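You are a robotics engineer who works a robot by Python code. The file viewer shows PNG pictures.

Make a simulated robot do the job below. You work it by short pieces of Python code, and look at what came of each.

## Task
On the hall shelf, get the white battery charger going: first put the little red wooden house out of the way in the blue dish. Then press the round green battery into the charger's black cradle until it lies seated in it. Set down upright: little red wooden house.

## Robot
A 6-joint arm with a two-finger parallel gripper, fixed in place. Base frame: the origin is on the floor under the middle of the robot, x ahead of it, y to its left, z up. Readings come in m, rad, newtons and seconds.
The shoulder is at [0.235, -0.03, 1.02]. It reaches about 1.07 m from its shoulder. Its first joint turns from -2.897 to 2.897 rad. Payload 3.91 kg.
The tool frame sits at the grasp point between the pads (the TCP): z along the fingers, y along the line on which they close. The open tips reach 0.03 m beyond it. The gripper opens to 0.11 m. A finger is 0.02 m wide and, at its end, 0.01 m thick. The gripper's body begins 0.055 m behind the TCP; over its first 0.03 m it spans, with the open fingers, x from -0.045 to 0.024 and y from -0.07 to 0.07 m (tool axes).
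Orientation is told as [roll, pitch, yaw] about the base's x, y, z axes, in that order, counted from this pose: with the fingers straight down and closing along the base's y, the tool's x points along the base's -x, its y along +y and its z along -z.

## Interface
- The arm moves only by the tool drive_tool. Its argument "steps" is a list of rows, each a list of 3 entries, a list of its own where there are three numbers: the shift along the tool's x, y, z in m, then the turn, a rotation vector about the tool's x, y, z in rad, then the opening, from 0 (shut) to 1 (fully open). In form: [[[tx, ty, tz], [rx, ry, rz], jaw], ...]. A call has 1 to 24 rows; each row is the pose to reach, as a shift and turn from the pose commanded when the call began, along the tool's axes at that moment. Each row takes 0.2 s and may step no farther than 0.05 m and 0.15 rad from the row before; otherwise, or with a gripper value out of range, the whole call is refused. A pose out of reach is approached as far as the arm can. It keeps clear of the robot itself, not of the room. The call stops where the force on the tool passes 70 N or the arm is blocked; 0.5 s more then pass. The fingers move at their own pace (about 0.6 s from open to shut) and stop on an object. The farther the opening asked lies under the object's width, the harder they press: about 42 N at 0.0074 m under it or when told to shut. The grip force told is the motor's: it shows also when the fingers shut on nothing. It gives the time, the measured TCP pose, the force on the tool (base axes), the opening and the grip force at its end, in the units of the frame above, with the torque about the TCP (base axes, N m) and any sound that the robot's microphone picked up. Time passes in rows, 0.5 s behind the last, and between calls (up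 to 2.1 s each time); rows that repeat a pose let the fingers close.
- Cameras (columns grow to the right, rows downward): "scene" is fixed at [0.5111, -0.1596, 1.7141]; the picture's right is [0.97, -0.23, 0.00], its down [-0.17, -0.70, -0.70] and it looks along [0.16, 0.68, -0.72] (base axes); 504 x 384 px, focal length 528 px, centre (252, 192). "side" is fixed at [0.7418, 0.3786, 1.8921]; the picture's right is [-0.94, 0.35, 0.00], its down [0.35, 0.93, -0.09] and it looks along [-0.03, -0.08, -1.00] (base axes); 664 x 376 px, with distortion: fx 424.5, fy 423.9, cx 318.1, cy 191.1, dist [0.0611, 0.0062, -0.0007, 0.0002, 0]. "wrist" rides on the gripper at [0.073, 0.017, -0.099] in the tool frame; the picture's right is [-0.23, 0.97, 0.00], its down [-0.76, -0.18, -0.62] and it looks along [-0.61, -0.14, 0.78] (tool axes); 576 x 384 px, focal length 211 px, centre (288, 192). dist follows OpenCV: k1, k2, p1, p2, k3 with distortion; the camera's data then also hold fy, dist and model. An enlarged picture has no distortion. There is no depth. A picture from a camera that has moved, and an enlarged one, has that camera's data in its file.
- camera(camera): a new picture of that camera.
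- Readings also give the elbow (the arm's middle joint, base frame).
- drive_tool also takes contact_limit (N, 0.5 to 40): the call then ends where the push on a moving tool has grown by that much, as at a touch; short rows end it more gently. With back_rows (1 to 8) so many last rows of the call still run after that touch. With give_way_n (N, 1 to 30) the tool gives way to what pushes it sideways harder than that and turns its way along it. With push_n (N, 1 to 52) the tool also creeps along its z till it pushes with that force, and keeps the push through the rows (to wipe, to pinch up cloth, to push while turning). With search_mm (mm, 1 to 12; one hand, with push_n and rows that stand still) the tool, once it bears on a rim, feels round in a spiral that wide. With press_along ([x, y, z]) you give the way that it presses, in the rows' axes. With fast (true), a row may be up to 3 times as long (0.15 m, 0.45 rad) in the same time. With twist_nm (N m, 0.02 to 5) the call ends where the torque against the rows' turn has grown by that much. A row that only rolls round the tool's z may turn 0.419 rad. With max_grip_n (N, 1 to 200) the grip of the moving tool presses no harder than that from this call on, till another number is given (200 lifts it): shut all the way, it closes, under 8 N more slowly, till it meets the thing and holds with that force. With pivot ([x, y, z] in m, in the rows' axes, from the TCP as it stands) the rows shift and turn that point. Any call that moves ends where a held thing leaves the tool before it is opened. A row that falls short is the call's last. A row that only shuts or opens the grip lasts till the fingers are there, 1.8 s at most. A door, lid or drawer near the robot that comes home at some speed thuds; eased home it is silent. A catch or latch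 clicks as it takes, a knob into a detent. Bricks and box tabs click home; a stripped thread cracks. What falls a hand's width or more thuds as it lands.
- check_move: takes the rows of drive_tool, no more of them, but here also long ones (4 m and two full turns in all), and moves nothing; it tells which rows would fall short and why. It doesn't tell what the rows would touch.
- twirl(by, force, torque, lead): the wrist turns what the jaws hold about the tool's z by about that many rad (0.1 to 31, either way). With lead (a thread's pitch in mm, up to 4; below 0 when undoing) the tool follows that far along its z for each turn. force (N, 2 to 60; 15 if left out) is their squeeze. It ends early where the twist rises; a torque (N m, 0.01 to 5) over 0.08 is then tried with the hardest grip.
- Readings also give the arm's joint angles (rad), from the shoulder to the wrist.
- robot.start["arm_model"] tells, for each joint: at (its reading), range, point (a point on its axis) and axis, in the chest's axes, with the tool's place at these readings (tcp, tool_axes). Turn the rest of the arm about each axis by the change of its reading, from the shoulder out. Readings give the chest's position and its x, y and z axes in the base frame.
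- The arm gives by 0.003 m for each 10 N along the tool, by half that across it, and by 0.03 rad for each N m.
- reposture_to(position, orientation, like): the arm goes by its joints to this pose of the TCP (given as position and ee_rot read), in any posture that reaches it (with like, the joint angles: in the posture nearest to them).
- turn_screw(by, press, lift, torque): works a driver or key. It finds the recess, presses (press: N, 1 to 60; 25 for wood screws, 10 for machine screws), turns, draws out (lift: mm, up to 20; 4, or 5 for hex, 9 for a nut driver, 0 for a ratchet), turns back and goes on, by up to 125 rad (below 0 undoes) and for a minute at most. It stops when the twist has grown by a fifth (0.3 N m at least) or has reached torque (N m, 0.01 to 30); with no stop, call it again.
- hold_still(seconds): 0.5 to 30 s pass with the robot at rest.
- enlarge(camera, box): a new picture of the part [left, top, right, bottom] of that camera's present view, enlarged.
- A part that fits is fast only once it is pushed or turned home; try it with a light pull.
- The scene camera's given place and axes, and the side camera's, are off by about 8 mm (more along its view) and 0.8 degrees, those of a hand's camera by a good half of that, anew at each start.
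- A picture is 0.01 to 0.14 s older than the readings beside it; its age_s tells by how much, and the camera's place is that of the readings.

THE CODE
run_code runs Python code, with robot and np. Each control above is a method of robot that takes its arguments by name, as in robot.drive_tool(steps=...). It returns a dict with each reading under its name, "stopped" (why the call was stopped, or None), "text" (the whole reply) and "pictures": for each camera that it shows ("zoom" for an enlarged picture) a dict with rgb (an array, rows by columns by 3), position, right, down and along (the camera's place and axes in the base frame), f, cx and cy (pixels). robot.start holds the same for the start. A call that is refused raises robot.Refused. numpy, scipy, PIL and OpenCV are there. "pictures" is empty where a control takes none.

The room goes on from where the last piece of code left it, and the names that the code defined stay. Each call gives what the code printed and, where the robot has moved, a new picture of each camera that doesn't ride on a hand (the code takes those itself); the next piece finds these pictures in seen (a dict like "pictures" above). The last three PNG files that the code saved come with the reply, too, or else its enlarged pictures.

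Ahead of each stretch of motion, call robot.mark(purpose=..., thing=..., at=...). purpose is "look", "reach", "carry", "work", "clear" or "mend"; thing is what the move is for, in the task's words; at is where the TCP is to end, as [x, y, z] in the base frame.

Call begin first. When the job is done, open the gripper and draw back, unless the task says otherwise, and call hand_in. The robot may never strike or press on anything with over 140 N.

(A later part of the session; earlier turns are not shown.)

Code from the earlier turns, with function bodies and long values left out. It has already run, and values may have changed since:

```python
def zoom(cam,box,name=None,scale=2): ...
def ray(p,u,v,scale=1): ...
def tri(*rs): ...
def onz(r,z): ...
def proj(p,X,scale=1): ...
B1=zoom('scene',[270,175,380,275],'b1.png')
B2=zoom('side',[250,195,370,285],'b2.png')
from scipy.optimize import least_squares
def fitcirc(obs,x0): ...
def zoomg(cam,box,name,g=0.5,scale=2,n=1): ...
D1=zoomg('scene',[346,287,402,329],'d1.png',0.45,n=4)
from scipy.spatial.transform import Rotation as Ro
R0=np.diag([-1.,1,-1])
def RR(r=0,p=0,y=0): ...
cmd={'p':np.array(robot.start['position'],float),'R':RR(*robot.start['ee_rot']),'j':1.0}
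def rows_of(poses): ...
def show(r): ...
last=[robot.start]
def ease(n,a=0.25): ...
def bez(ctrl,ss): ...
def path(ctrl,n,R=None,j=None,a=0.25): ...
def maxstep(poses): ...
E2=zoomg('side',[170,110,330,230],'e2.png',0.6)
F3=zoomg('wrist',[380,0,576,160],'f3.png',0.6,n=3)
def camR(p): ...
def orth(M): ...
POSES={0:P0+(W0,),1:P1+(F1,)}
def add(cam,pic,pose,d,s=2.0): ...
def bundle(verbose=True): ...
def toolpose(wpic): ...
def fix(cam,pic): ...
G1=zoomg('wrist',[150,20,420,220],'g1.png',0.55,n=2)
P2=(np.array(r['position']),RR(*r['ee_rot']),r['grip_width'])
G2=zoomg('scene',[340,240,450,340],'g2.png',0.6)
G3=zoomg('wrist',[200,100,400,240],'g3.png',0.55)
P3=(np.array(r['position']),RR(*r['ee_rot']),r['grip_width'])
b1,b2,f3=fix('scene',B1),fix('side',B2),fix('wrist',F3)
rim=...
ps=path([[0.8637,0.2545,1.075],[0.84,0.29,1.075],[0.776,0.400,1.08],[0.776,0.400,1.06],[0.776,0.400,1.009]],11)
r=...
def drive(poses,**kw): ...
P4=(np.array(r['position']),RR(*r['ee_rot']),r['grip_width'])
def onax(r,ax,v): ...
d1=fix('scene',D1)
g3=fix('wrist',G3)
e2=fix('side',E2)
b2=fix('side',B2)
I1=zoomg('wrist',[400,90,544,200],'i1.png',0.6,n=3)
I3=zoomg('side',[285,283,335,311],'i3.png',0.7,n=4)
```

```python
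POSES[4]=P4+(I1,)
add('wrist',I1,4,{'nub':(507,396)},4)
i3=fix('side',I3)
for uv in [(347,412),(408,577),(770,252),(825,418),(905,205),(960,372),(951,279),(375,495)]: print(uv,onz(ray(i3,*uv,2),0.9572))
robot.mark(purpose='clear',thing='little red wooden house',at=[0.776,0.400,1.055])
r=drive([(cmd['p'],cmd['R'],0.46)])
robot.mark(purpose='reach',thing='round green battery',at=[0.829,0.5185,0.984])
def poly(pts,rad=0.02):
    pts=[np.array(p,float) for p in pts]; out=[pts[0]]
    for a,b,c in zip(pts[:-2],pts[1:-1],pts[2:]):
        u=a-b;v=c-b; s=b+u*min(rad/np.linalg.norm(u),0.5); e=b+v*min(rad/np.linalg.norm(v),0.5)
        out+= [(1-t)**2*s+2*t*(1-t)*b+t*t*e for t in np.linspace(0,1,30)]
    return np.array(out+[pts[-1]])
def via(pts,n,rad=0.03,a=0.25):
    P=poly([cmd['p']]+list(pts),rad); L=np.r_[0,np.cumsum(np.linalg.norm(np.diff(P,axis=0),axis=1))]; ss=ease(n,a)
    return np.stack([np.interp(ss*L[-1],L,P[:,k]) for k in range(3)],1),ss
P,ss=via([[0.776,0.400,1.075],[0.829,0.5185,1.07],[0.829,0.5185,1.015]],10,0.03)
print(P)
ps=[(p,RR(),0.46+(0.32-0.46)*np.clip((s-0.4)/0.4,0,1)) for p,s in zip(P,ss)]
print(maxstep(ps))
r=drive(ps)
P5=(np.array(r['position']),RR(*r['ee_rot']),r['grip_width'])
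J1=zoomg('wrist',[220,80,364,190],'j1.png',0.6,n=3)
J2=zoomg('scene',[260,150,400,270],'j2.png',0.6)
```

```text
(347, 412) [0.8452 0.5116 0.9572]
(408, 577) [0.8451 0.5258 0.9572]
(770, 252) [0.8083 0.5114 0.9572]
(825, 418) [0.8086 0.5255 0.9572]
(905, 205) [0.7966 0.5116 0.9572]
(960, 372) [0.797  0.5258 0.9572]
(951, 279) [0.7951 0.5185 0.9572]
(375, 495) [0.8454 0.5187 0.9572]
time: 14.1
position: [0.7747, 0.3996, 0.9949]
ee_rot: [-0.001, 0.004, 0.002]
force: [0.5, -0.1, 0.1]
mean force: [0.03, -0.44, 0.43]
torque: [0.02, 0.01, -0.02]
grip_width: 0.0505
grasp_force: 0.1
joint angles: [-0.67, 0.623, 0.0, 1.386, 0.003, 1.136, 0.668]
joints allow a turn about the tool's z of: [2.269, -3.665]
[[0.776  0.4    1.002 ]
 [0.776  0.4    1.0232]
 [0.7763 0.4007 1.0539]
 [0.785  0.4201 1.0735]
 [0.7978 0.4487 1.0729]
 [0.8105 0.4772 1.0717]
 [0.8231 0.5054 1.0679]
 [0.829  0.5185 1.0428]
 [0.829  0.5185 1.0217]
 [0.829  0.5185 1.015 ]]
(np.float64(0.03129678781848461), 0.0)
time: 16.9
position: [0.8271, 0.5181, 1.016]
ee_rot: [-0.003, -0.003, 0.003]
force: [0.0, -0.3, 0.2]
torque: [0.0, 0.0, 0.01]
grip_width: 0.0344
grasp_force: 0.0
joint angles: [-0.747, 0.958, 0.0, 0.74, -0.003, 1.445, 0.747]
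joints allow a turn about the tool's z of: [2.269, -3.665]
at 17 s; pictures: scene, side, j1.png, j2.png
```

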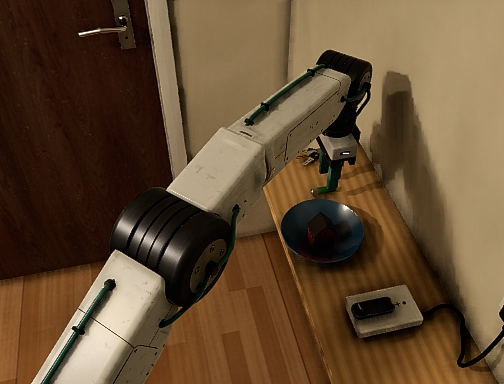

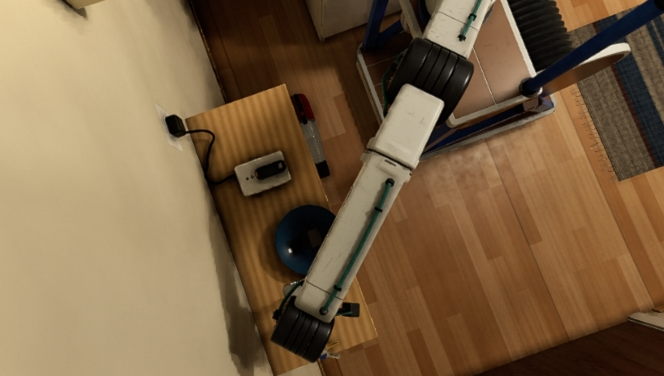

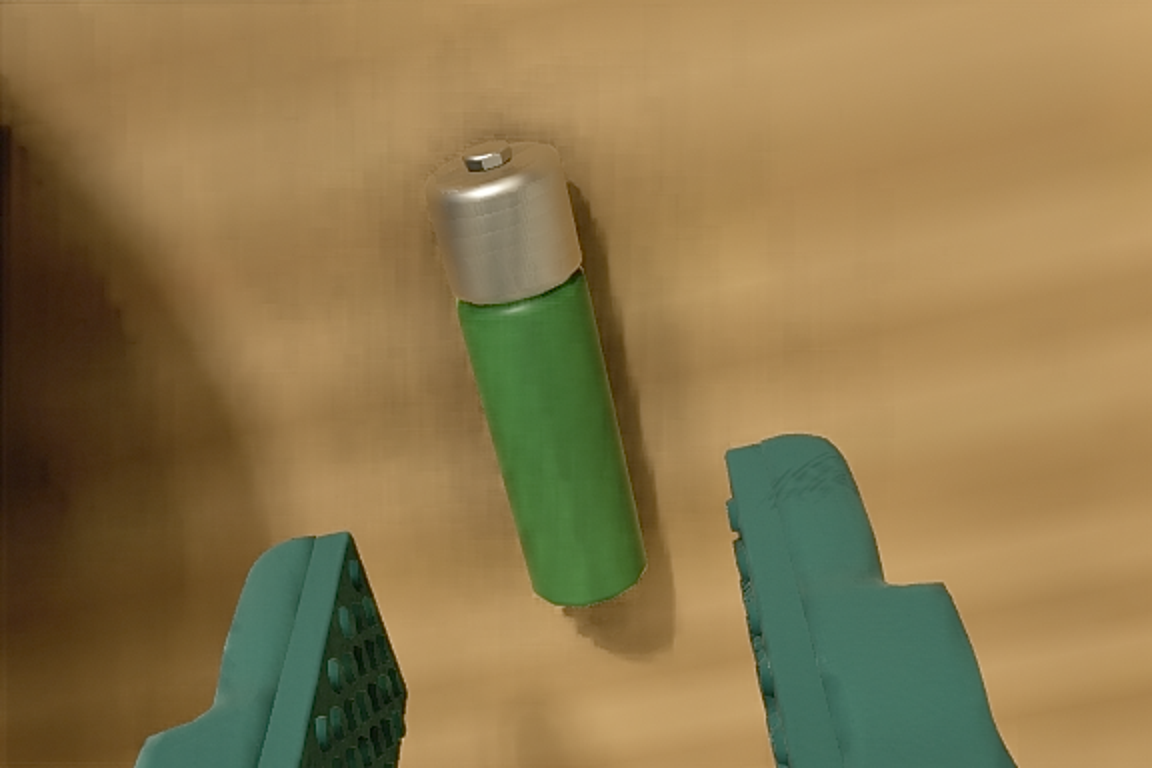

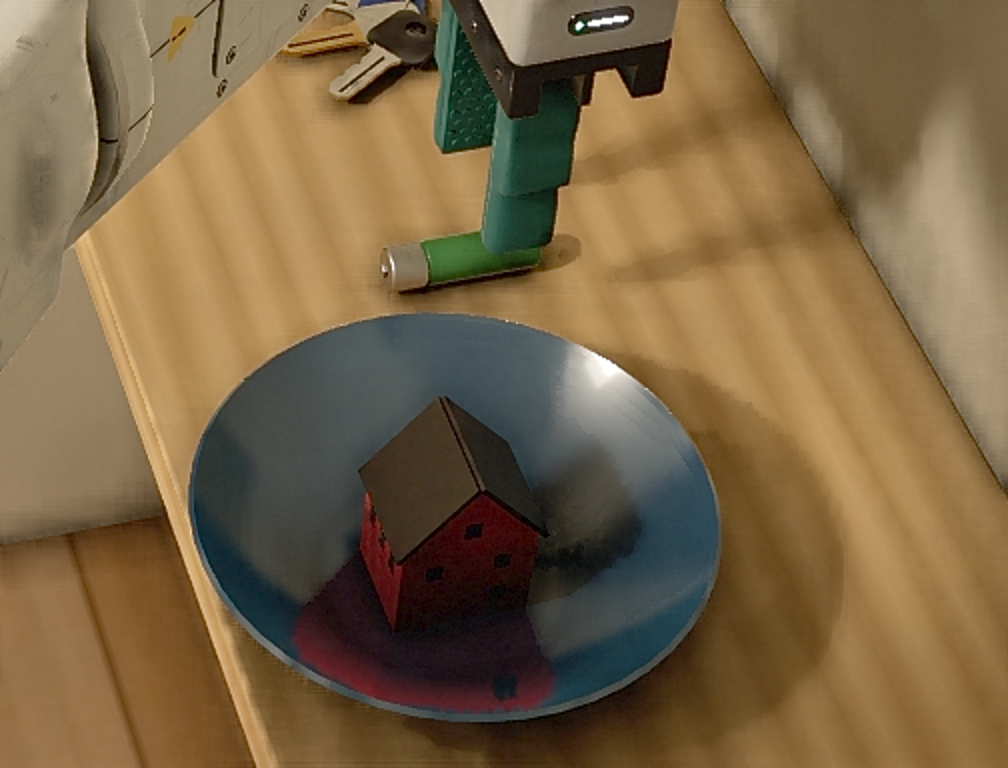

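```python
POSES[5]=P5+(J1,)
add('wrist',J1,5,{'nub':(486,152),'T+-':(349,532),'T++':(725,451),'T--':(408,694)},3)
add('scene',J2,5,{'T++':(445,153),'S+-b':(499,74),'S+-a':(475,25),'nub':(384,268)},2)
M=bundle()
def linedist(r,A,u):
    o,d=r; n=np.cross(d,u); return (o-A)@n/np.linalg.norm(n)
j1,i1,i3,b1=fix('wrist',J1),fix('wrist',I1),fix('side',I3),fix('scene',B1)
sil=[(j1,[(457,305),(532,588),(585,275),(647,568)]),(i1,[(390,505),(326,750),(557,527),(473,767)]),(i3,[(365,406),(415,575),(760,255),(815,423)]),(b1,[(450,96),(570,75),(458,149),(580,127)])]
def f(x): return [abs(linedist(ray(p,*uv,2),np.array([0.82,x[0],x[1]]),np.array([1,x[2],0])))-x[3] for p,l in sil for uv in l]
s=least_squares(f,[0.5185,0.957,0,0.007],x_scale=0.001); print(s.x,s.fun*1000)
print(toolpose(J1)[0],Ro.from_matrix(toolpose(J1)[1]@R0).as_euler('xyz'))
```

```text
resid scene 0 eave-- [-3.7588  1.363 ]
  resid scene 3 T+- [0.3288 4.1078]
cost 34.508315174876216 cams [[ 0.001  -0.0076  0.0064 -0.0039  0.0039  0.0001]
 [ 0.0052 -0.0014  0.0057  0.0069 -0.0048  0.0026]
 [-0.0004 -0.0016  0.0041  0.0014  0.0004 -0.0004]] g [ 0.0096  0.001   0.03    0.0237  0.0253  0.0461 -0.0642] [0.0001 0.0001 0.0007 0.0002 0.0001 0.0002 0.0007]
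ci+ [0.8349 0.2341 0.985 ] [0.0003 0.0003 0.0009]
ci- [0.8348 0.224  0.9851] [0.0003 0.0003 0.0009]
co+ [0.8377 0.2339 0.9853] [0.0003 0.0003 0.0009]
co- [0.8376 0.2238 0.9854] [0.0003 0.0003 0.0009]
eave++ [0.8855 0.2716 1.0064] [0.0004 0.0003 0.001 ]
eave+- [0.8853 0.2366 1.0061] [0.0004 0.0003 0.001 ]
eave-+ [0.8407 0.2716 1.0062] [0.0003 0.0003 0.0009]
eave-- [0.8407 0.2365 1.0063] [0.0004 0.0003 0.0009]
hb [0.8434 0.2699 0.9726] [0.0004 0.0003 0.0009]
nub [0.795  0.5183 0.9573] [0.0004 0.0003 0.001 ]
plus [0.8484 0.2291 0.9732] [0.0003 0.0003 0.0009]
rb+ [0.7854 0.2338 0.9836] [0.0003 0.0003 0.0009]
rb- [0.7855 0.2244 0.9841] [0.0003 0.0003 0.0009]
ridge+ [0.8635 0.2718 1.0313] [0.0004 0.0003 0.0009]
ridge- [0.8628 0.2367 1.0322] [0.0004 0.0003 0.0009]
st+ [0.7789 0.234  0.9924] [0.0003 0.0003 0.0009]
st- [0.7789 0.2242 0.9926] [0.0003 0.0003 0.0009]
pose 0 [0.3831 0.3127 1.2645] [0.3854 0.3128 1.2646] [-0.      0.0005 -0.0013]
pose 1 [0.8471 0.2515 1.1   ] [0.8473 0.2513 1.0989] [0.0005 0.0005 0.0024]
pose 2 [0.8629 0.2545 1.0152] [0.8625 0.2547 1.016 ] [-0.0003  0.0036  0.0025]
pose 3 [0.863  0.2545 1.0156] [0.8625 0.2546 1.0164] [-0.0008  0.0043  0.0027]
pose 4 [0.7759 0.3995 0.9963] [0.7746 0.3995 0.9952] [-0.0001  0.0034  0.0021]
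pose 5 [0.8278 0.5182 1.0157] [0.8271 0.5181 1.016 ] [-0.0036 -0.0035  0.0021]
[0.5184 0.9566 0.0002 0.007 ] [-0.0761  0.2491 -0.0819 -0.2595 -0.0166 -0.0997  0.1585  0.1391 -0.2759
  0.2851  0.0054  0.0835 -0.1613 -0.1928  0.1546  0.0888]
[0.8278 0.5182 1.0157] [-0.0036 -0.0034  0.0021]
at 17 s; pictures: none, as the robot has not moved
```

```python
Rp=RR(0,np.radians(5),0); tip=np.array([0.830,0.5187,0.9530]); tcp=tip-0.03*Rp[:,2]
robot.mark(purpose='reach',thing='round green battery',at=tcp.tolist())
ps=path([tcp+[0,0,0.018],tcp],5,R=Rp,j=0.28,a=0.4)
r=drive(ps)
K1=zoomg('wrist',[220,90,364,200],'k1.png',0.6,n=2)
K2=zoomg('scene',[285,150,369,214],'k2.png',0.6,n=2)
P6=(np.array(r['position']),RR(*r['ee_rot']),r['grip_width'])
p,R=toolpose(K1); print('tip',p+0.03*R[:,2],Ro.from_matrix(R@R0).as_euler('xyz'))
```

```text
time: 18.4
position: [0.8321, 0.5201, 0.9832]
ee_rot: [0.005, 0.089, 0.002]
force: [0.6, -0.3, 0.3]
torque: [-0.02, -0.01, -0.02]
grip_width: 0.0315
grasp_force: 0.1
joint angles: [-0.726, 1.04, 0.0, 0.658, 0.063, 1.506, 0.719]
joints allow a turn about the tool's z of: [2.269, -3.665]
tip [0.8292 0.5189 0.9542] [0.0047 0.0908 0.0016]
at 18 s; pictures: scene, side, k1.png, k2.png
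```

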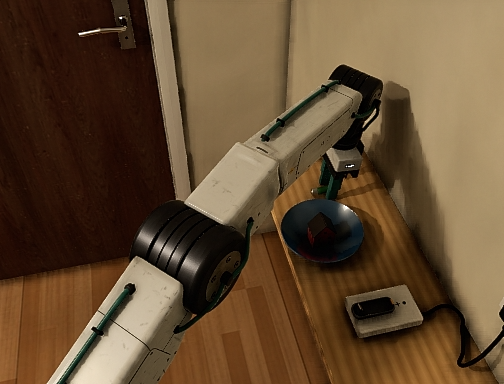

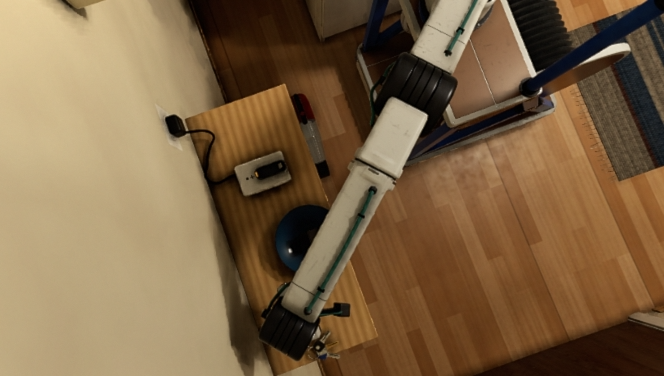

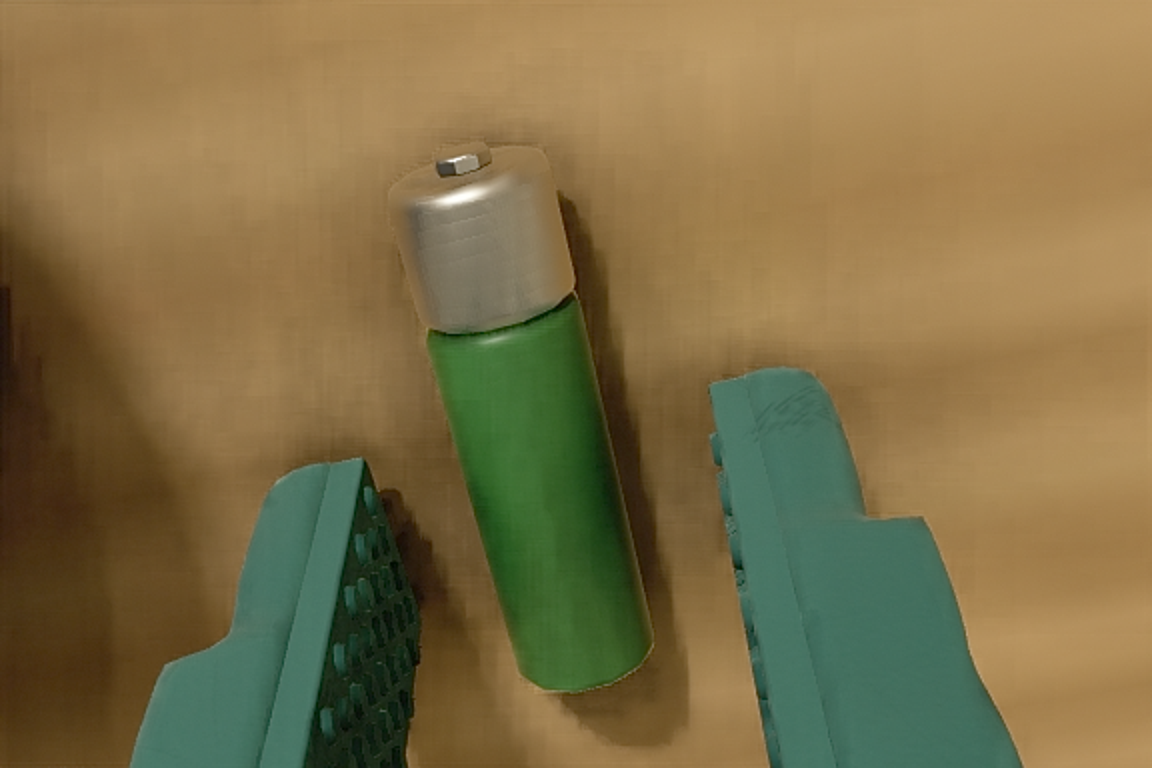

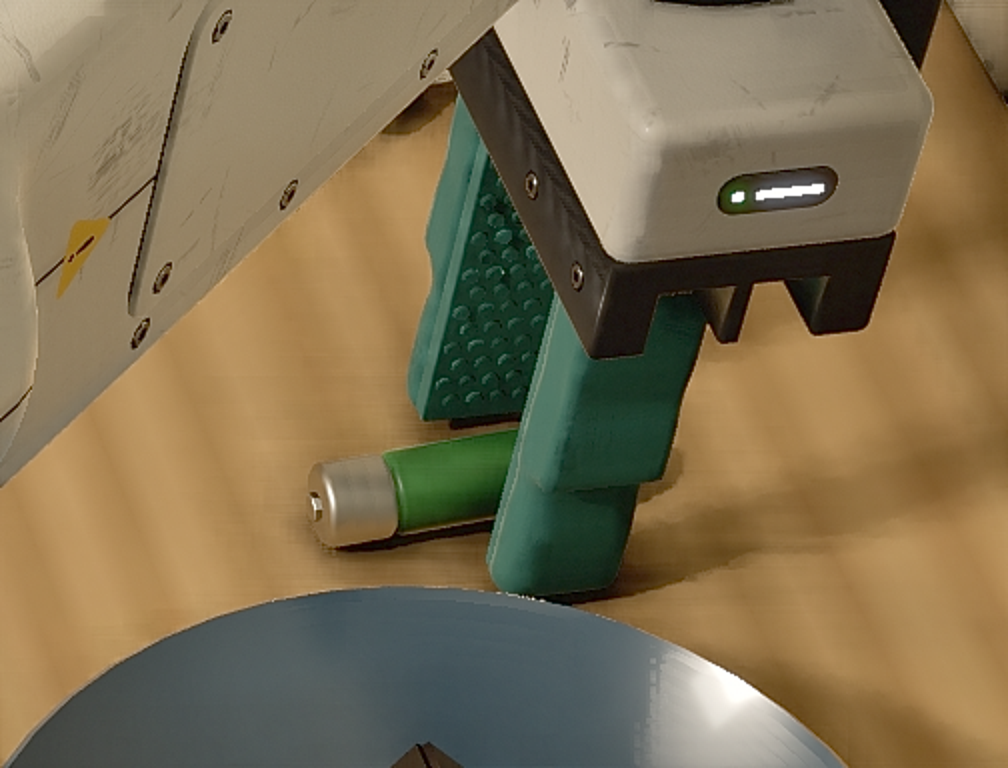

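```python
POSES[6]=P6+(K1,)
add('wrist',K1,6,{'nub':(462,153),'T+-':(362,458),'T++':(709,385)},3)
add('scene',K2,6,{'T++':(424,420),'S+-b':(577,275),'S+-a':(531,184),'nub':(311,507)},2)
M=bundle(False); print(M['X']['nub'],M['g'],M['wrist'][0])
k1,k2,j1,i3=fix('wrist',K1),fix('scene',K2),fix('wrist',J1),fix('side',I3)
sil=[(k1,[(426,338),(518,670),(579,298),(654,645)]),(j1,[(457,305),(532,588),(585,275),(647,568)]),(i3,[(365,406),(415,575),(760,255),(815,423)]),(k2,[(390,452),(515,428),(403,534),(497,516)])]
s=least_squares(f,[0.5185,0.957,0,0.007],x_scale=0.001); print(s.x,s.fun*1000)
p,R=M['pose'][6]; print('tip',p+0.03*R[:,2]); print('nub in tool',R.T@(M['X']['nub']-p))
```

```text
[0.7947 0.5186 0.9572] [ 0.0097  0.001   0.0299  0.0237  0.0253  0.0461 -0.0643] [ 0.0725  0.0161 -0.0954]
[ 0.5187  0.9569 -0.0003  0.007 ] [-0.132   0.0432  0.1867  0.0227 -0.0268  0.2602 -0.1335 -0.2725 -0.2375
  0.265   0.0781  0.029  -0.2259  0.1115  0.1214 -0.0897]
tip [0.8295 0.5188 0.954 ]
nub in tool [ 0.035  -0.0002  0.0299]
at 18 s; pictures: none, as the robot has not moved
```

```python
r=drive([(cmd['p'],cmd['R'],0.0)],max_grip_n=25)
L1=zoomg('wrist',[220,90,364,200],'l1.png',0.6,n=2)
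L2=zoomg('scene',[285,150,369,214],'l2.png',0.6,n=2)
P7=(np.array(r['position']),RR(*r['ee_rot']),r['grip_width'])
def Rty(tilt,yaw): return Ro.from_euler('y',tilt).as_matrix()@Ro.from_euler('z',yaw).as_matrix()@R0
Rq=Rty(np.radians(8),np.pi)
nub_t=np.array([0.035,0,0.0299])
hover=np.array([0.831,0.229,1.002])-Rq@nub_t
print(hover)
P,ss=via([[0.825,0.5187,1.085],[0.80,0.375,1.10],[hover[0],0.229,1.085],hover],24,0.05,a=0.2)
n=24
w=np.ones(n); w[0]=0.05; w[1]=0.6; w[-2]=0.85; w[-1]=0.35
yaw=np.pi*np.cumsum(w)/w.sum()
carry=[(P[i],Rty(np.radians(5+3*ss[i]**3),yaw[i]),0.0) for i in range(n)]
print(maxstep(carry))
for p,R,_ in carry: print(p, max((p+R@np.array(c))[0] for c in [(0.1,0.014,-0.115),(0.091,0.034,-0.115),(0.024,0.07,-0.1),(0.024,-0.07,-0.1),(-0.024,0.07,-0.1),(-0.024,-0.07,-0.1)]).round(3))
print(robot.check_move(steps=rows_of(carry))['text'])
```

```text
time: 19.5
position: [0.8324, 0.5203, 0.9837]
ee_rot: [0.005, 0.091, 0.001]
force: [0.2, 0.7, 1.4]
mean force: [-0.06, -0.14, 0.2]
torque: [0.0, 0.0, -0.01]
grip_width: 0.0132
grasp_force: 22.3
joint angles: [-0.726, 1.044, 0.0, 0.651, 0.063, 1.511, 0.719]
joints allow a turn about the tool's z of: [2.269, -3.665]
[0.8005 0.229  1.0365]
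(np.float64(0.021148188648068143), 0.14390822277036014)
[0.8324 0.5187 0.9857] 0.866
[0.8319 0.5187 0.9924] 0.871
[0.831  0.5187 1.0046] 0.879
[0.8297 0.5187 1.0222] 0.887
[0.8281 0.5184 1.0429] 0.892
[0.8257 0.5133 1.0632] 0.896
[0.8224 0.5004 1.0793] 0.898
[0.8186 0.4817 1.088 ] 0.898
[0.815  0.4611 1.091 ] 0.897
[0.8114 0.4404 1.0932] 0.894
[0.8078 0.4196 1.0953] 0.89
[0.8047 0.3988 1.0968] 0.885
[0.8024 0.3778 1.0974] 0.884
[0.8009 0.3567 1.0971] 0.884
[0.8002 0.3356 1.0958] 0.884
[0.8002 0.3145 1.0938] 0.883
[0.8003 0.2935 1.0916] 0.88
[0.8004 0.2725 1.0894] 0.877
[0.8004 0.2518 1.0848] 0.888
[0.8005 0.2342 1.0744] 0.898
[0.8005 0.229  1.0581] 0.906
[0.8005 0.229  1.0459] 0.911
[0.8005 0.229  1.0393] 0.915
[0.8005 0.229  1.0365] 0.916
would fall short: row 24 (row 24: joint 6 at its end (1 is at the shoulder); short by 0.001 m and 0.541 rad; another posture of the arm reaches the last pose)
at 20 s; pictures: scene, side, l1.png, l2.png
```

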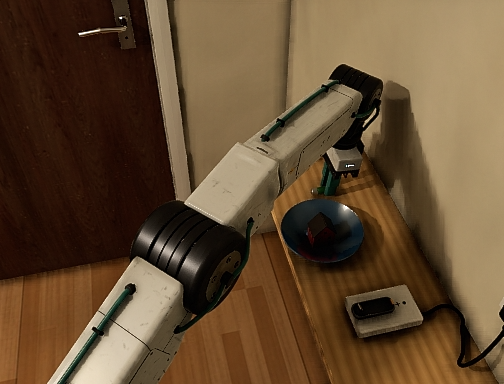

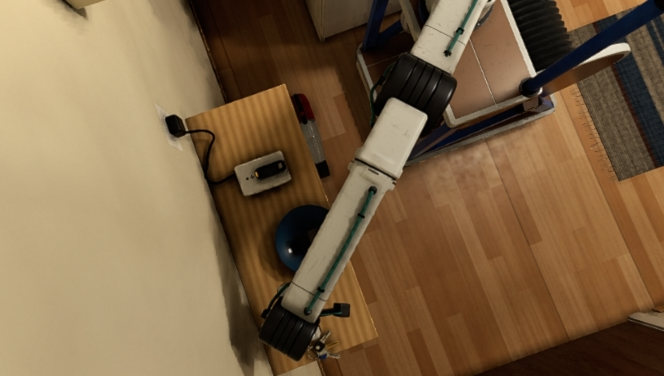

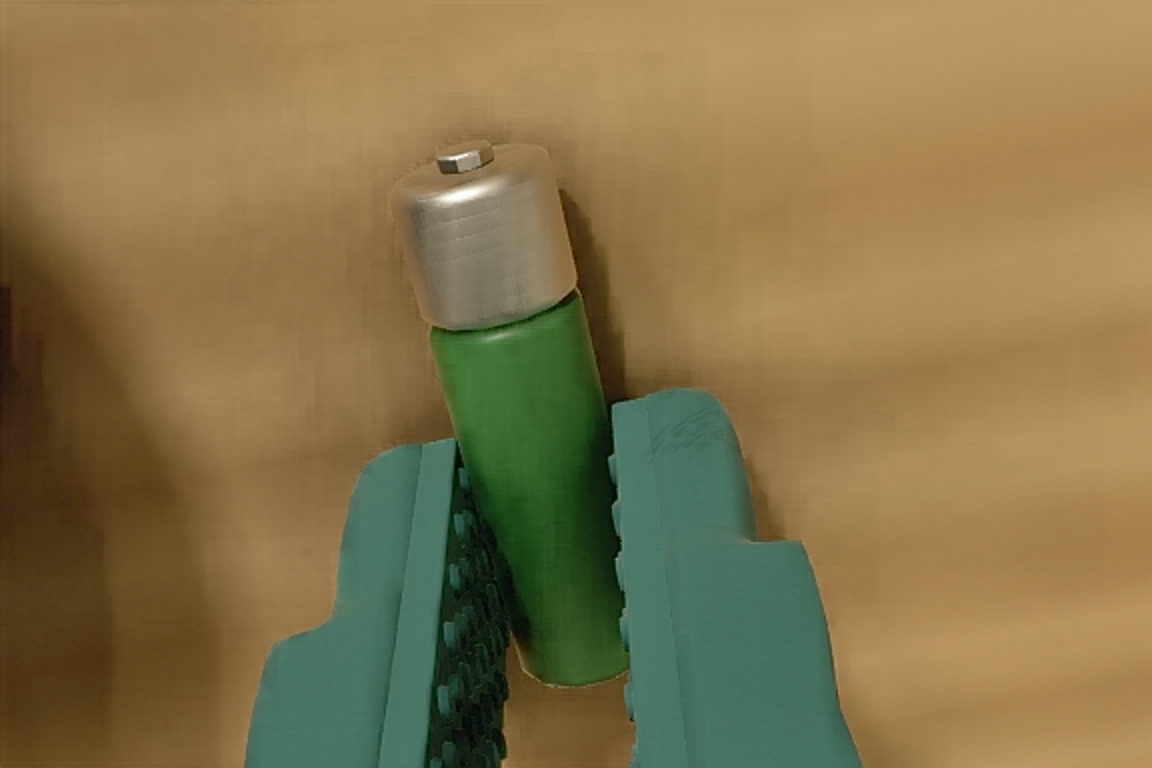

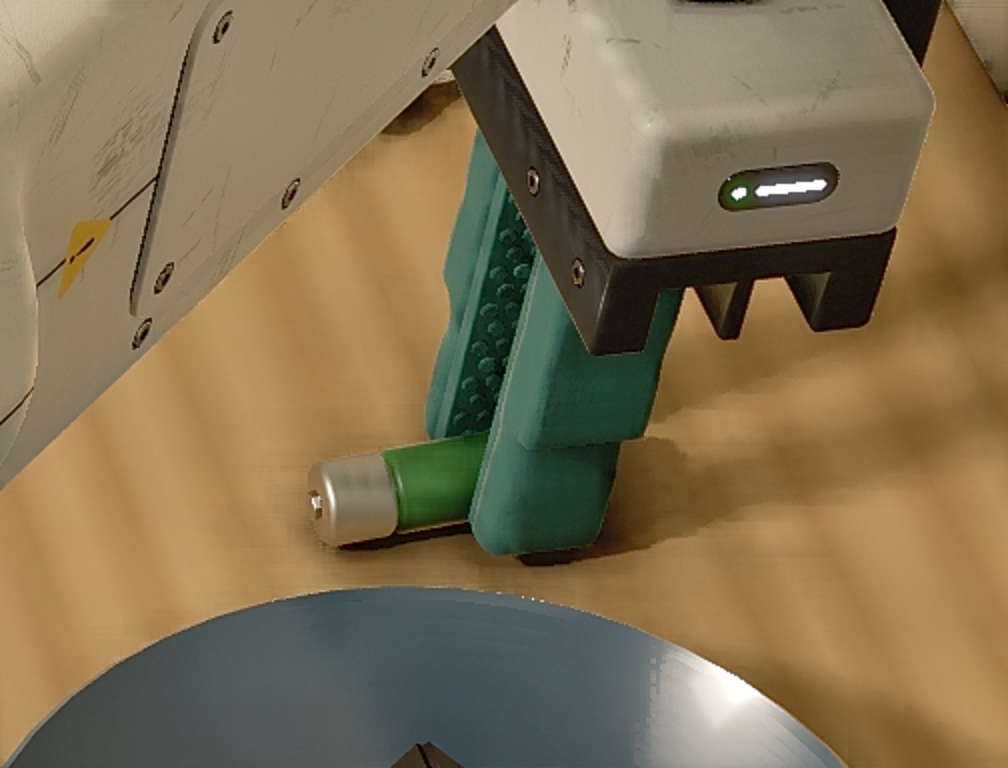

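```python
print(rows_of(carry)[-2:])
def rows_of(poses):
    out=[];prev=np.zeros(3)
    for p,R,j in poses:
        rv=Ro.from_matrix(cmd['R'].T@R).as_rotvec(); a=np.linalg.norm(rv)
        if a>2:
            alt=rv*(a-2*np.pi)/a
            if np.linalg.norm(alt-prev)<np.linalg.norm(rv-prev): rv=alt
        prev=rv; out.append([(cmd['R'].T@(np.array(p)-cmd['p'])).tolist(),rv.tolist(),float(j)])
    return out
t=robot.check_move(steps=rows_of(carry))['text']; print(t)
if t.startswith('every row'):
    robot.mark(purpose='carry',thing='round green battery',at=[0.804,0.229,1.017])
    r=drive(carry)
    P8=(np.array(r['position']),RR(*r['ee_rot']),r['grip_width'])
    N1=zoomg('wrist',[220,80,364,200],'n1.png',0.55,n=3)
    N2=zoomg('scene',[340,270,424,334],'n2.png',0.5,n=3)
```

```text
[[[0.03690933700895899, -0.2897000000000001, -0.053422835052975466], [-0.07927428450107903, 0.0019950807364674736, -3.09026892923569], 0.0], [[0.036661625321289505, -0.2897000000000001, -0.050591477506908004], [0.0822373084974141, 1.3224767844313653e-17, 3.1405161082504356], 0.0]]
every row is in reach
time: 21.4
position: [0.8212, 0.4987, 1.0807]
ee_rot: [0.063, 0.059, 0.829]
force: [0.0, 0.2, 0.1]
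torque: [-0.01, 0.0, 0.0]
grip_width: 0.0
grasp_force: 0.1
joint angles: [-0.719, 0.948, 0.0, 0.609, 0.056, 1.649, -0.105]
joints allow a turn about the tool's z of: [2.967, -2.793]
stopped in row 8: the held thing left the tool; the commanded pose is now the measured one
at 21 s; pictures: scene, side, n1.png, n2.png
```

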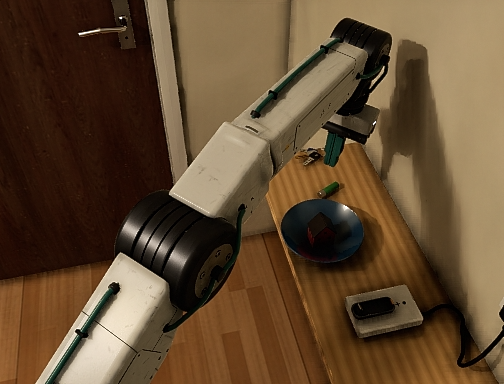

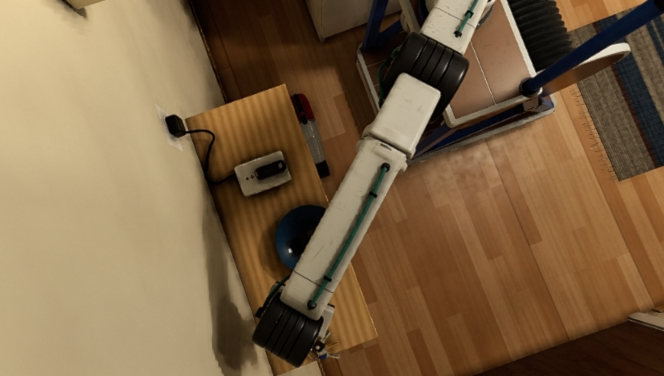

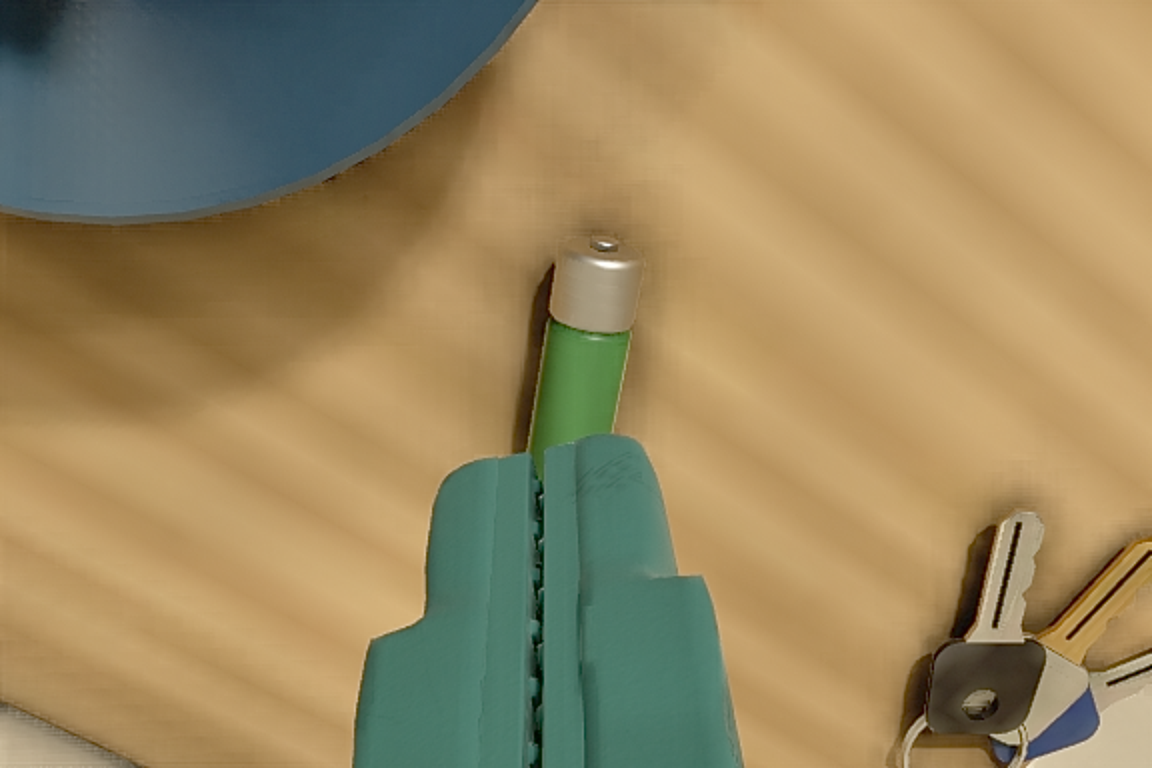

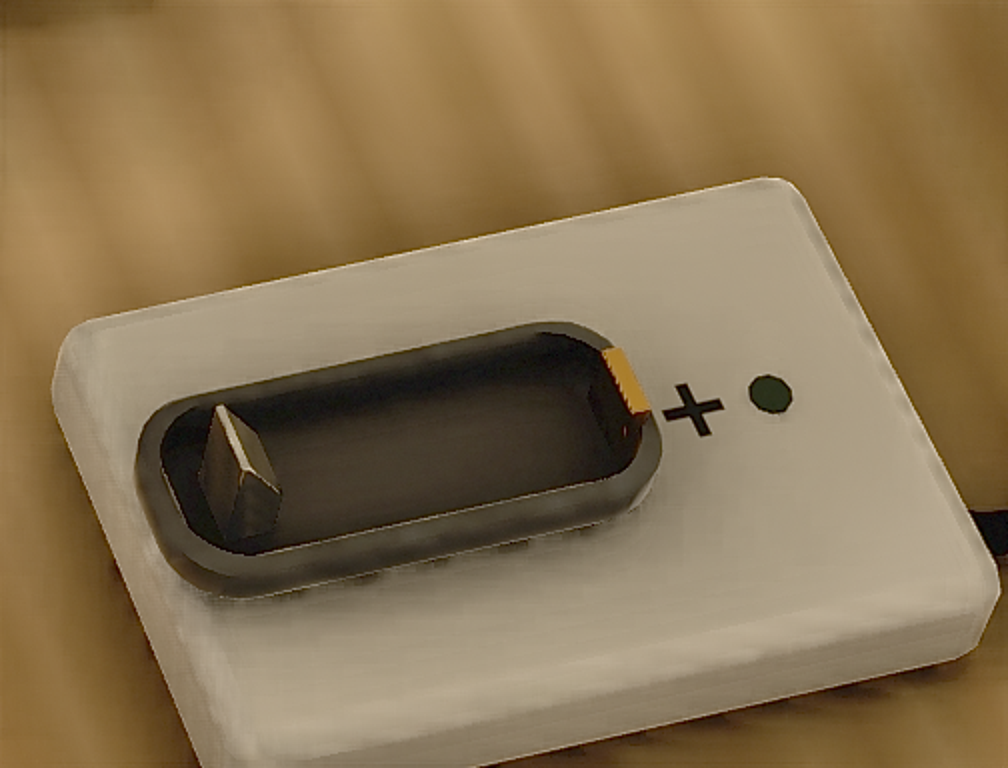

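```python
cmd.update(p=np.array(r['position']),R=RR(*r['ee_rot']),j=0.0)
print(toolpose(N1)[0],Ro.from_matrix(toolpose(N1)[1]@R0).as_euler('xyz'))
O1=zoomg('scene',[285,145,369,209],'o1.png',0.6,n=3)
O2=zoomg('wrist',[240,100,336,164],'o2.png',0.6,n=3)
O3=zoomg('side',[230,260,400,376],'o3.png',0.6,n=1)
```

```text
[0.8203 0.4985 1.0807] [0.0639 0.0583 0.8293]
at 21 s; pictures: o1.png, o2.png, o3.png
```

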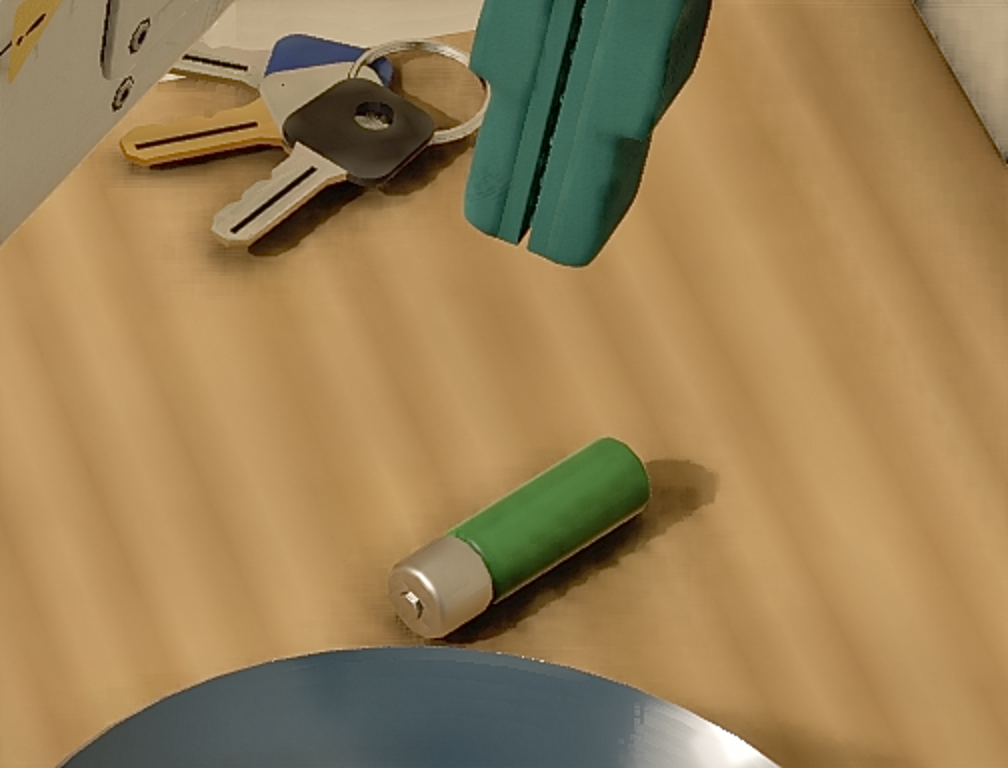

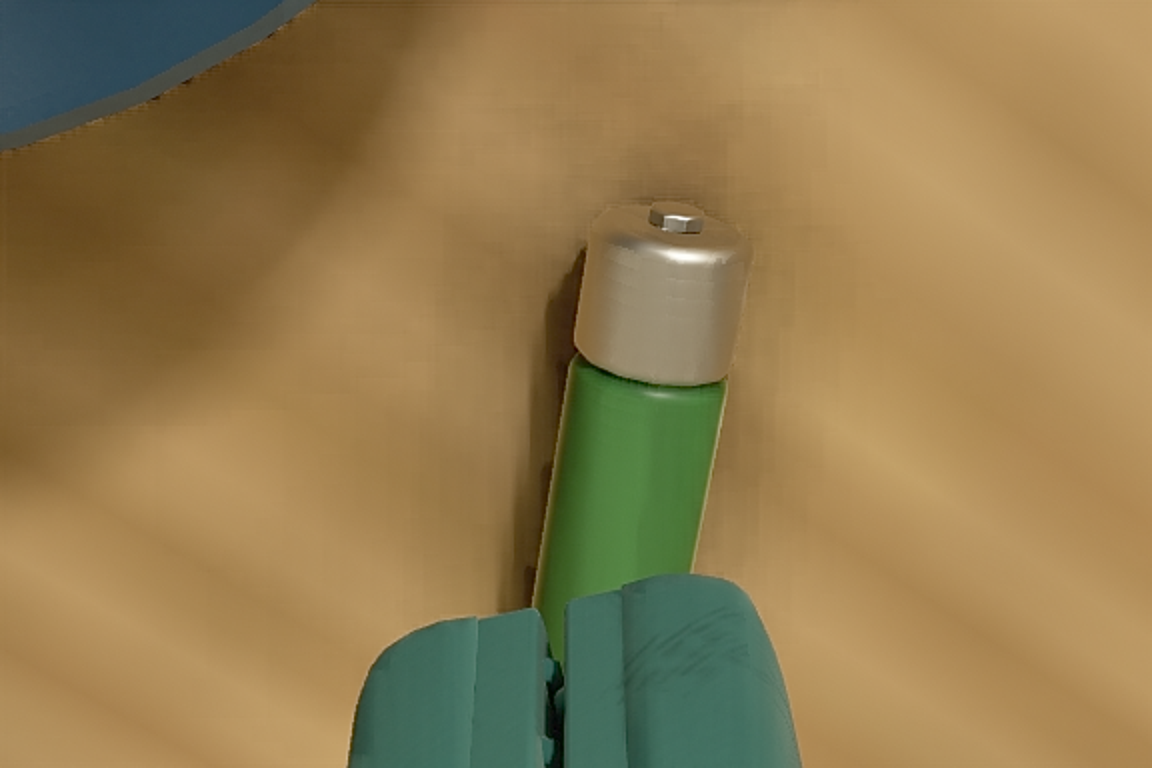

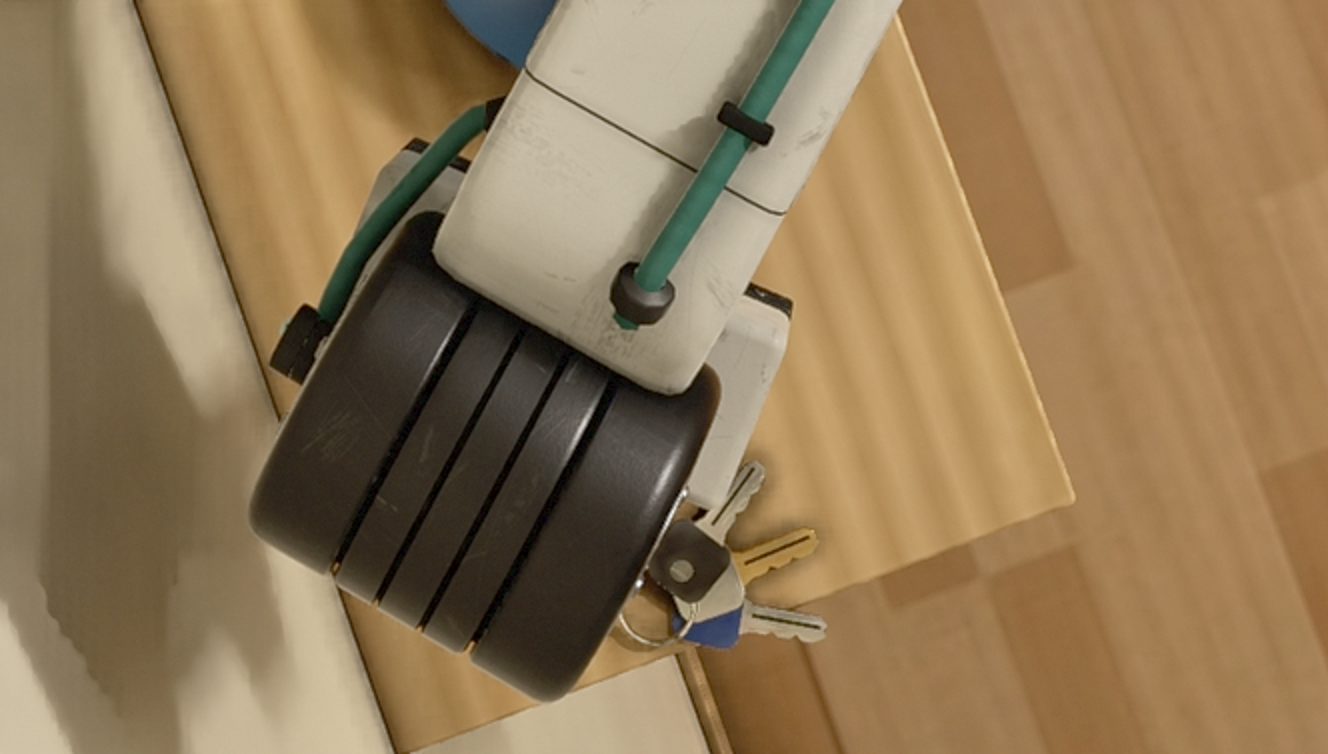

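```python
o1,o2=fix('scene',O1),fix('wrist',O2)
nub,e=tri(ray(o1,408,604,2),ray(o2,677,212,2)); print(nub,e)
sil=[(o1,[(450,533),(597,441),(498,603),(645,509)]),(o2,[(569,368),(533,598),(728,385),(695,570)])]
def f(x): return [abs(linedist(ray(p,*uv,2),np.array([0.83,x[0],x[1]]),np.array([np.cos(x[2]),np.sin(x[2]),0])))-x[3] for p,l in sil for uv in l]
s=least_squares(f,[0.512,0.957,0.45,0.007],x_scale=0.001); print(s.x,s.fun*1000)
by=s.x[2]; u=np.array([np.cos(by),np.sin(by),0]); A=np.array([0.83,s.x[0],s.x[1]])
g=A+u*((nub-A)@u+0.0275); print(g)
assert abs(s.x[1]-0.957)<0.0015 and np.abs(s.fun).max()<0.0006
Rg=RR(0,0,by); tg=np.array([g[0]+0.0005,g[1],0.990])
robot.mark(purpose='mend',thing='round green battery',at=[tg[0],tg[1],0.9805])
ps=path([tg+[0,0,0.06],tg+[0,0,0.04],tg],7,R=Rg,j=0.3,a=0.35)
ps=[(p,R,min(0.3,0.1*(i+1))) for i,(p,R,j) in enumerate(ps)]
print(maxstep(ps))
r=drive(ps)
Q1=zoomg('wrist',[220,90,364,200],'q1.png',0.6,n=2)
Q2=zoomg('scene',[285,150,369,214],'q2.png',0.6,n=2)
P9=(np.array(r['position']),RR(*r['ee_rot']),r['grip_width'])
p,R=toolpose(Q1); print('tip',p+0.03*R[:,2],Ro.from_matrix(R@R0).as_euler('xyz'))
```

```text
[0.8066 0.5055 0.9583] [0.0003, 0.0003]
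[0.5173 0.9557 0.4451 0.0072] [-0.0989 -0.1322 -0.0767 -0.1285  0.0579  0.1492  0.0286  0.2007]
[0.8312 0.5179 0.9557]
(np.float64(0.019864180192776984), 0.08165212630453024)
time: 23.1
position: [0.8338, 0.5184, 0.9883]
ee_rot: [-0.002, 0.002, 0.447]
force: [0.3, 0.5, -0.5]
torque: [0.05, -0.02, 0.0]
grip_width: 0.0329
grasp_force: 0.1
joint angles: [-0.742, 0.981, 0.0, 0.757, -0.002, 1.405, 0.295]
joints allow a turn about the tool's z of: [2.618, -3.316]
tip [0.8324 0.5175 0.9594] [-0.0012 -0.0015  0.449 ]
at 23 s; pictures: scene, side, q1.png, q2.png
```

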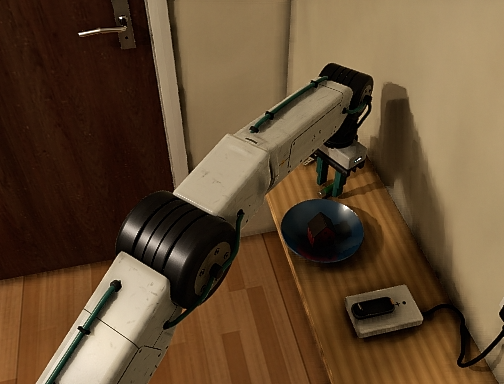

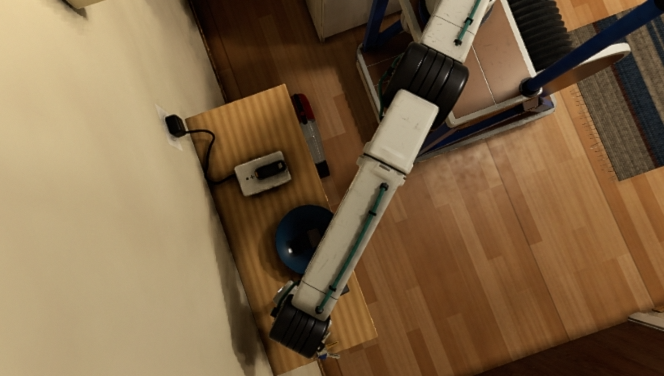

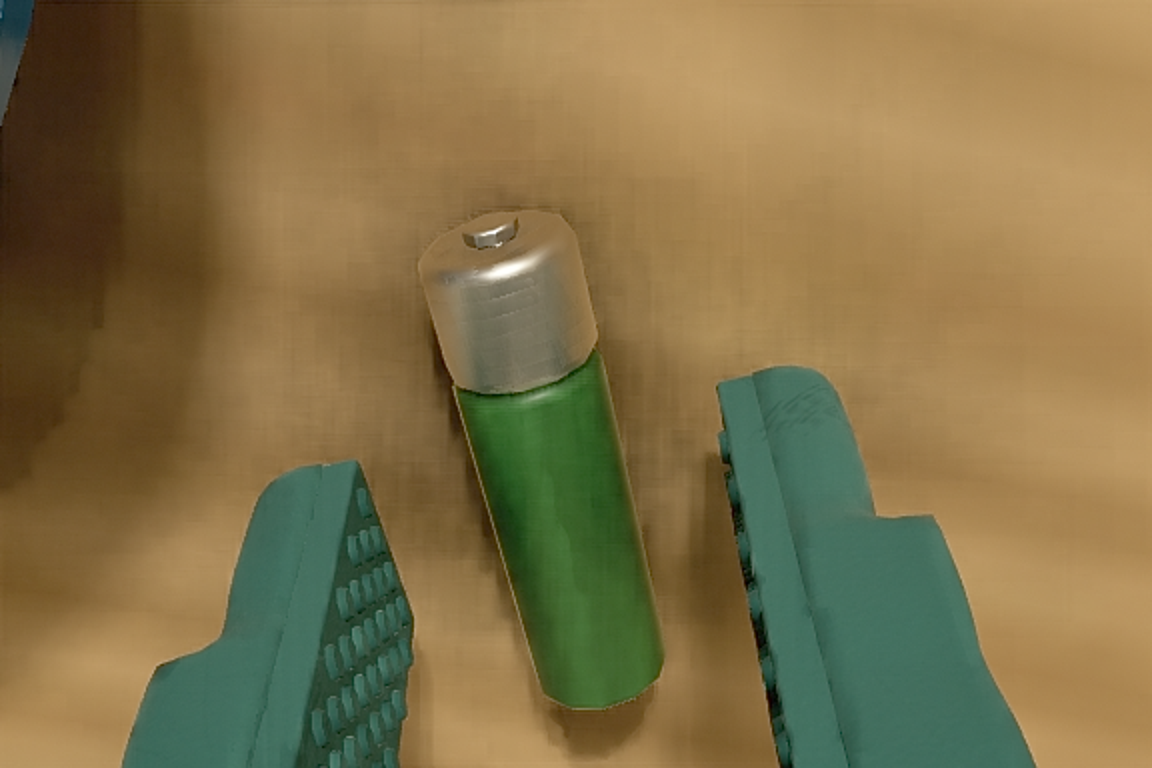

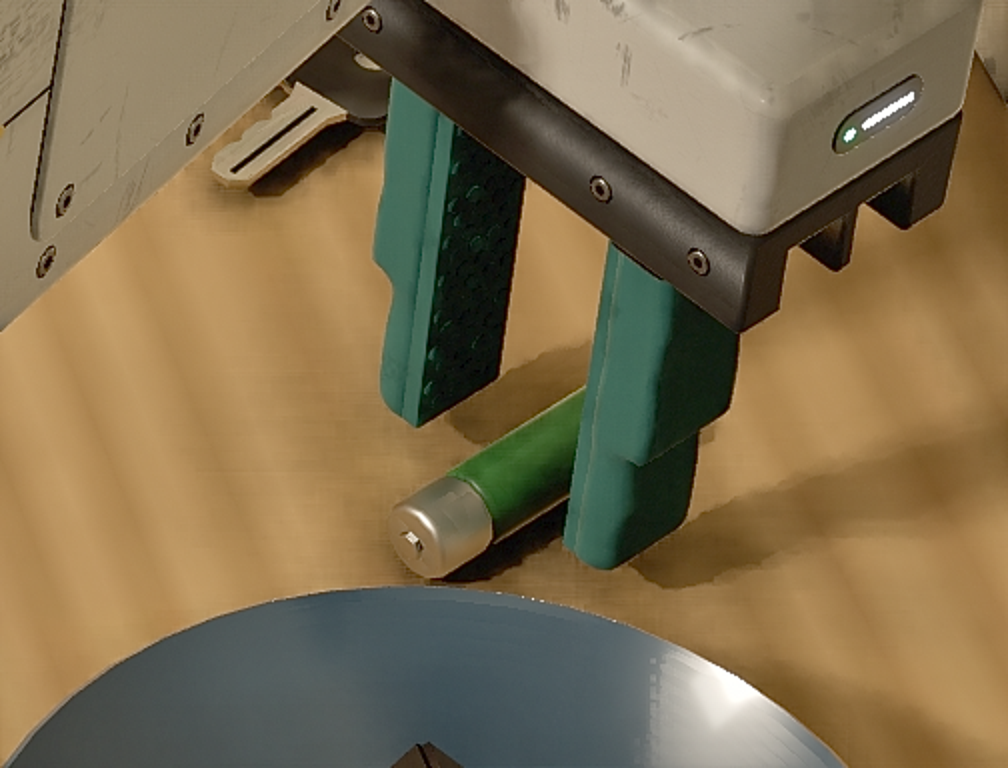

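```python
POSES[9]=P9+(Q1,)
add('wrist',Q1,9,{'nub2':(488,225),'T+-':(356,460),'T++':(716,384)},3)
add('scene',Q2,9,{'T++':(417,428),'T-+':(498,376),'T+-':(564,541),'S+-b':(698,262),'S+-a':(600,188),'S++a':(372,18),'nub2':(408,543)},2)
M=bundle(False); print(M['X']['nub2'],M['X']['nub'])
p,R=M['pose'][9]; print('tip',p+0.03*R[:,2]); print('nub in tool',R.T@(M['X']['nub2']-p))
p0=cmd['p'].copy(); d=np.array([-0.001,0.0003,-0.0092])
r=drive([(p0+d*s,cmd['R'],0.3) for s in(0.25,0.5,0.72,0.88,1.0)],contact_limit=2.5)
Q3=zoomg('wrist',[220,90,364,200],'q1.png',0.6,n=2)
Q4=zoomg('scene',[285,150,369,214],'q2.png',0.6,n=2)
p,R=toolpose(Q3); print('tip',p+0.03*R[:,2],Ro.from_matrix(R@R0).as_euler('xyz'))
```

```text
[0.8073 0.5059 0.9576] [0.7949 0.5186 0.9569]
tip [0.8327 0.5179 0.9597]
nub in tool [0.0281 0.0002 0.0321]
time: 24.4
position: [0.8316, 0.5193, 0.9806]
ee_rot: [-0.002, 0.002, 0.448]
force: [-0.6, 0.7, -0.2]
torque: [0.01, 0.0, 0.0]
grip_width: 0.0329
grasp_force: 0.0
joint angles: [-0.744, 0.979, 0.0, 0.78, -0.002, 1.384, 0.297]
joints allow a turn about the tool's z of: [2.618, -3.316]
tip [0.8312 0.5188 0.951 ] [-0.0028  0.0015  0.4478]
at 24 s; pictures: scene, side, q1.png, q2.png
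```

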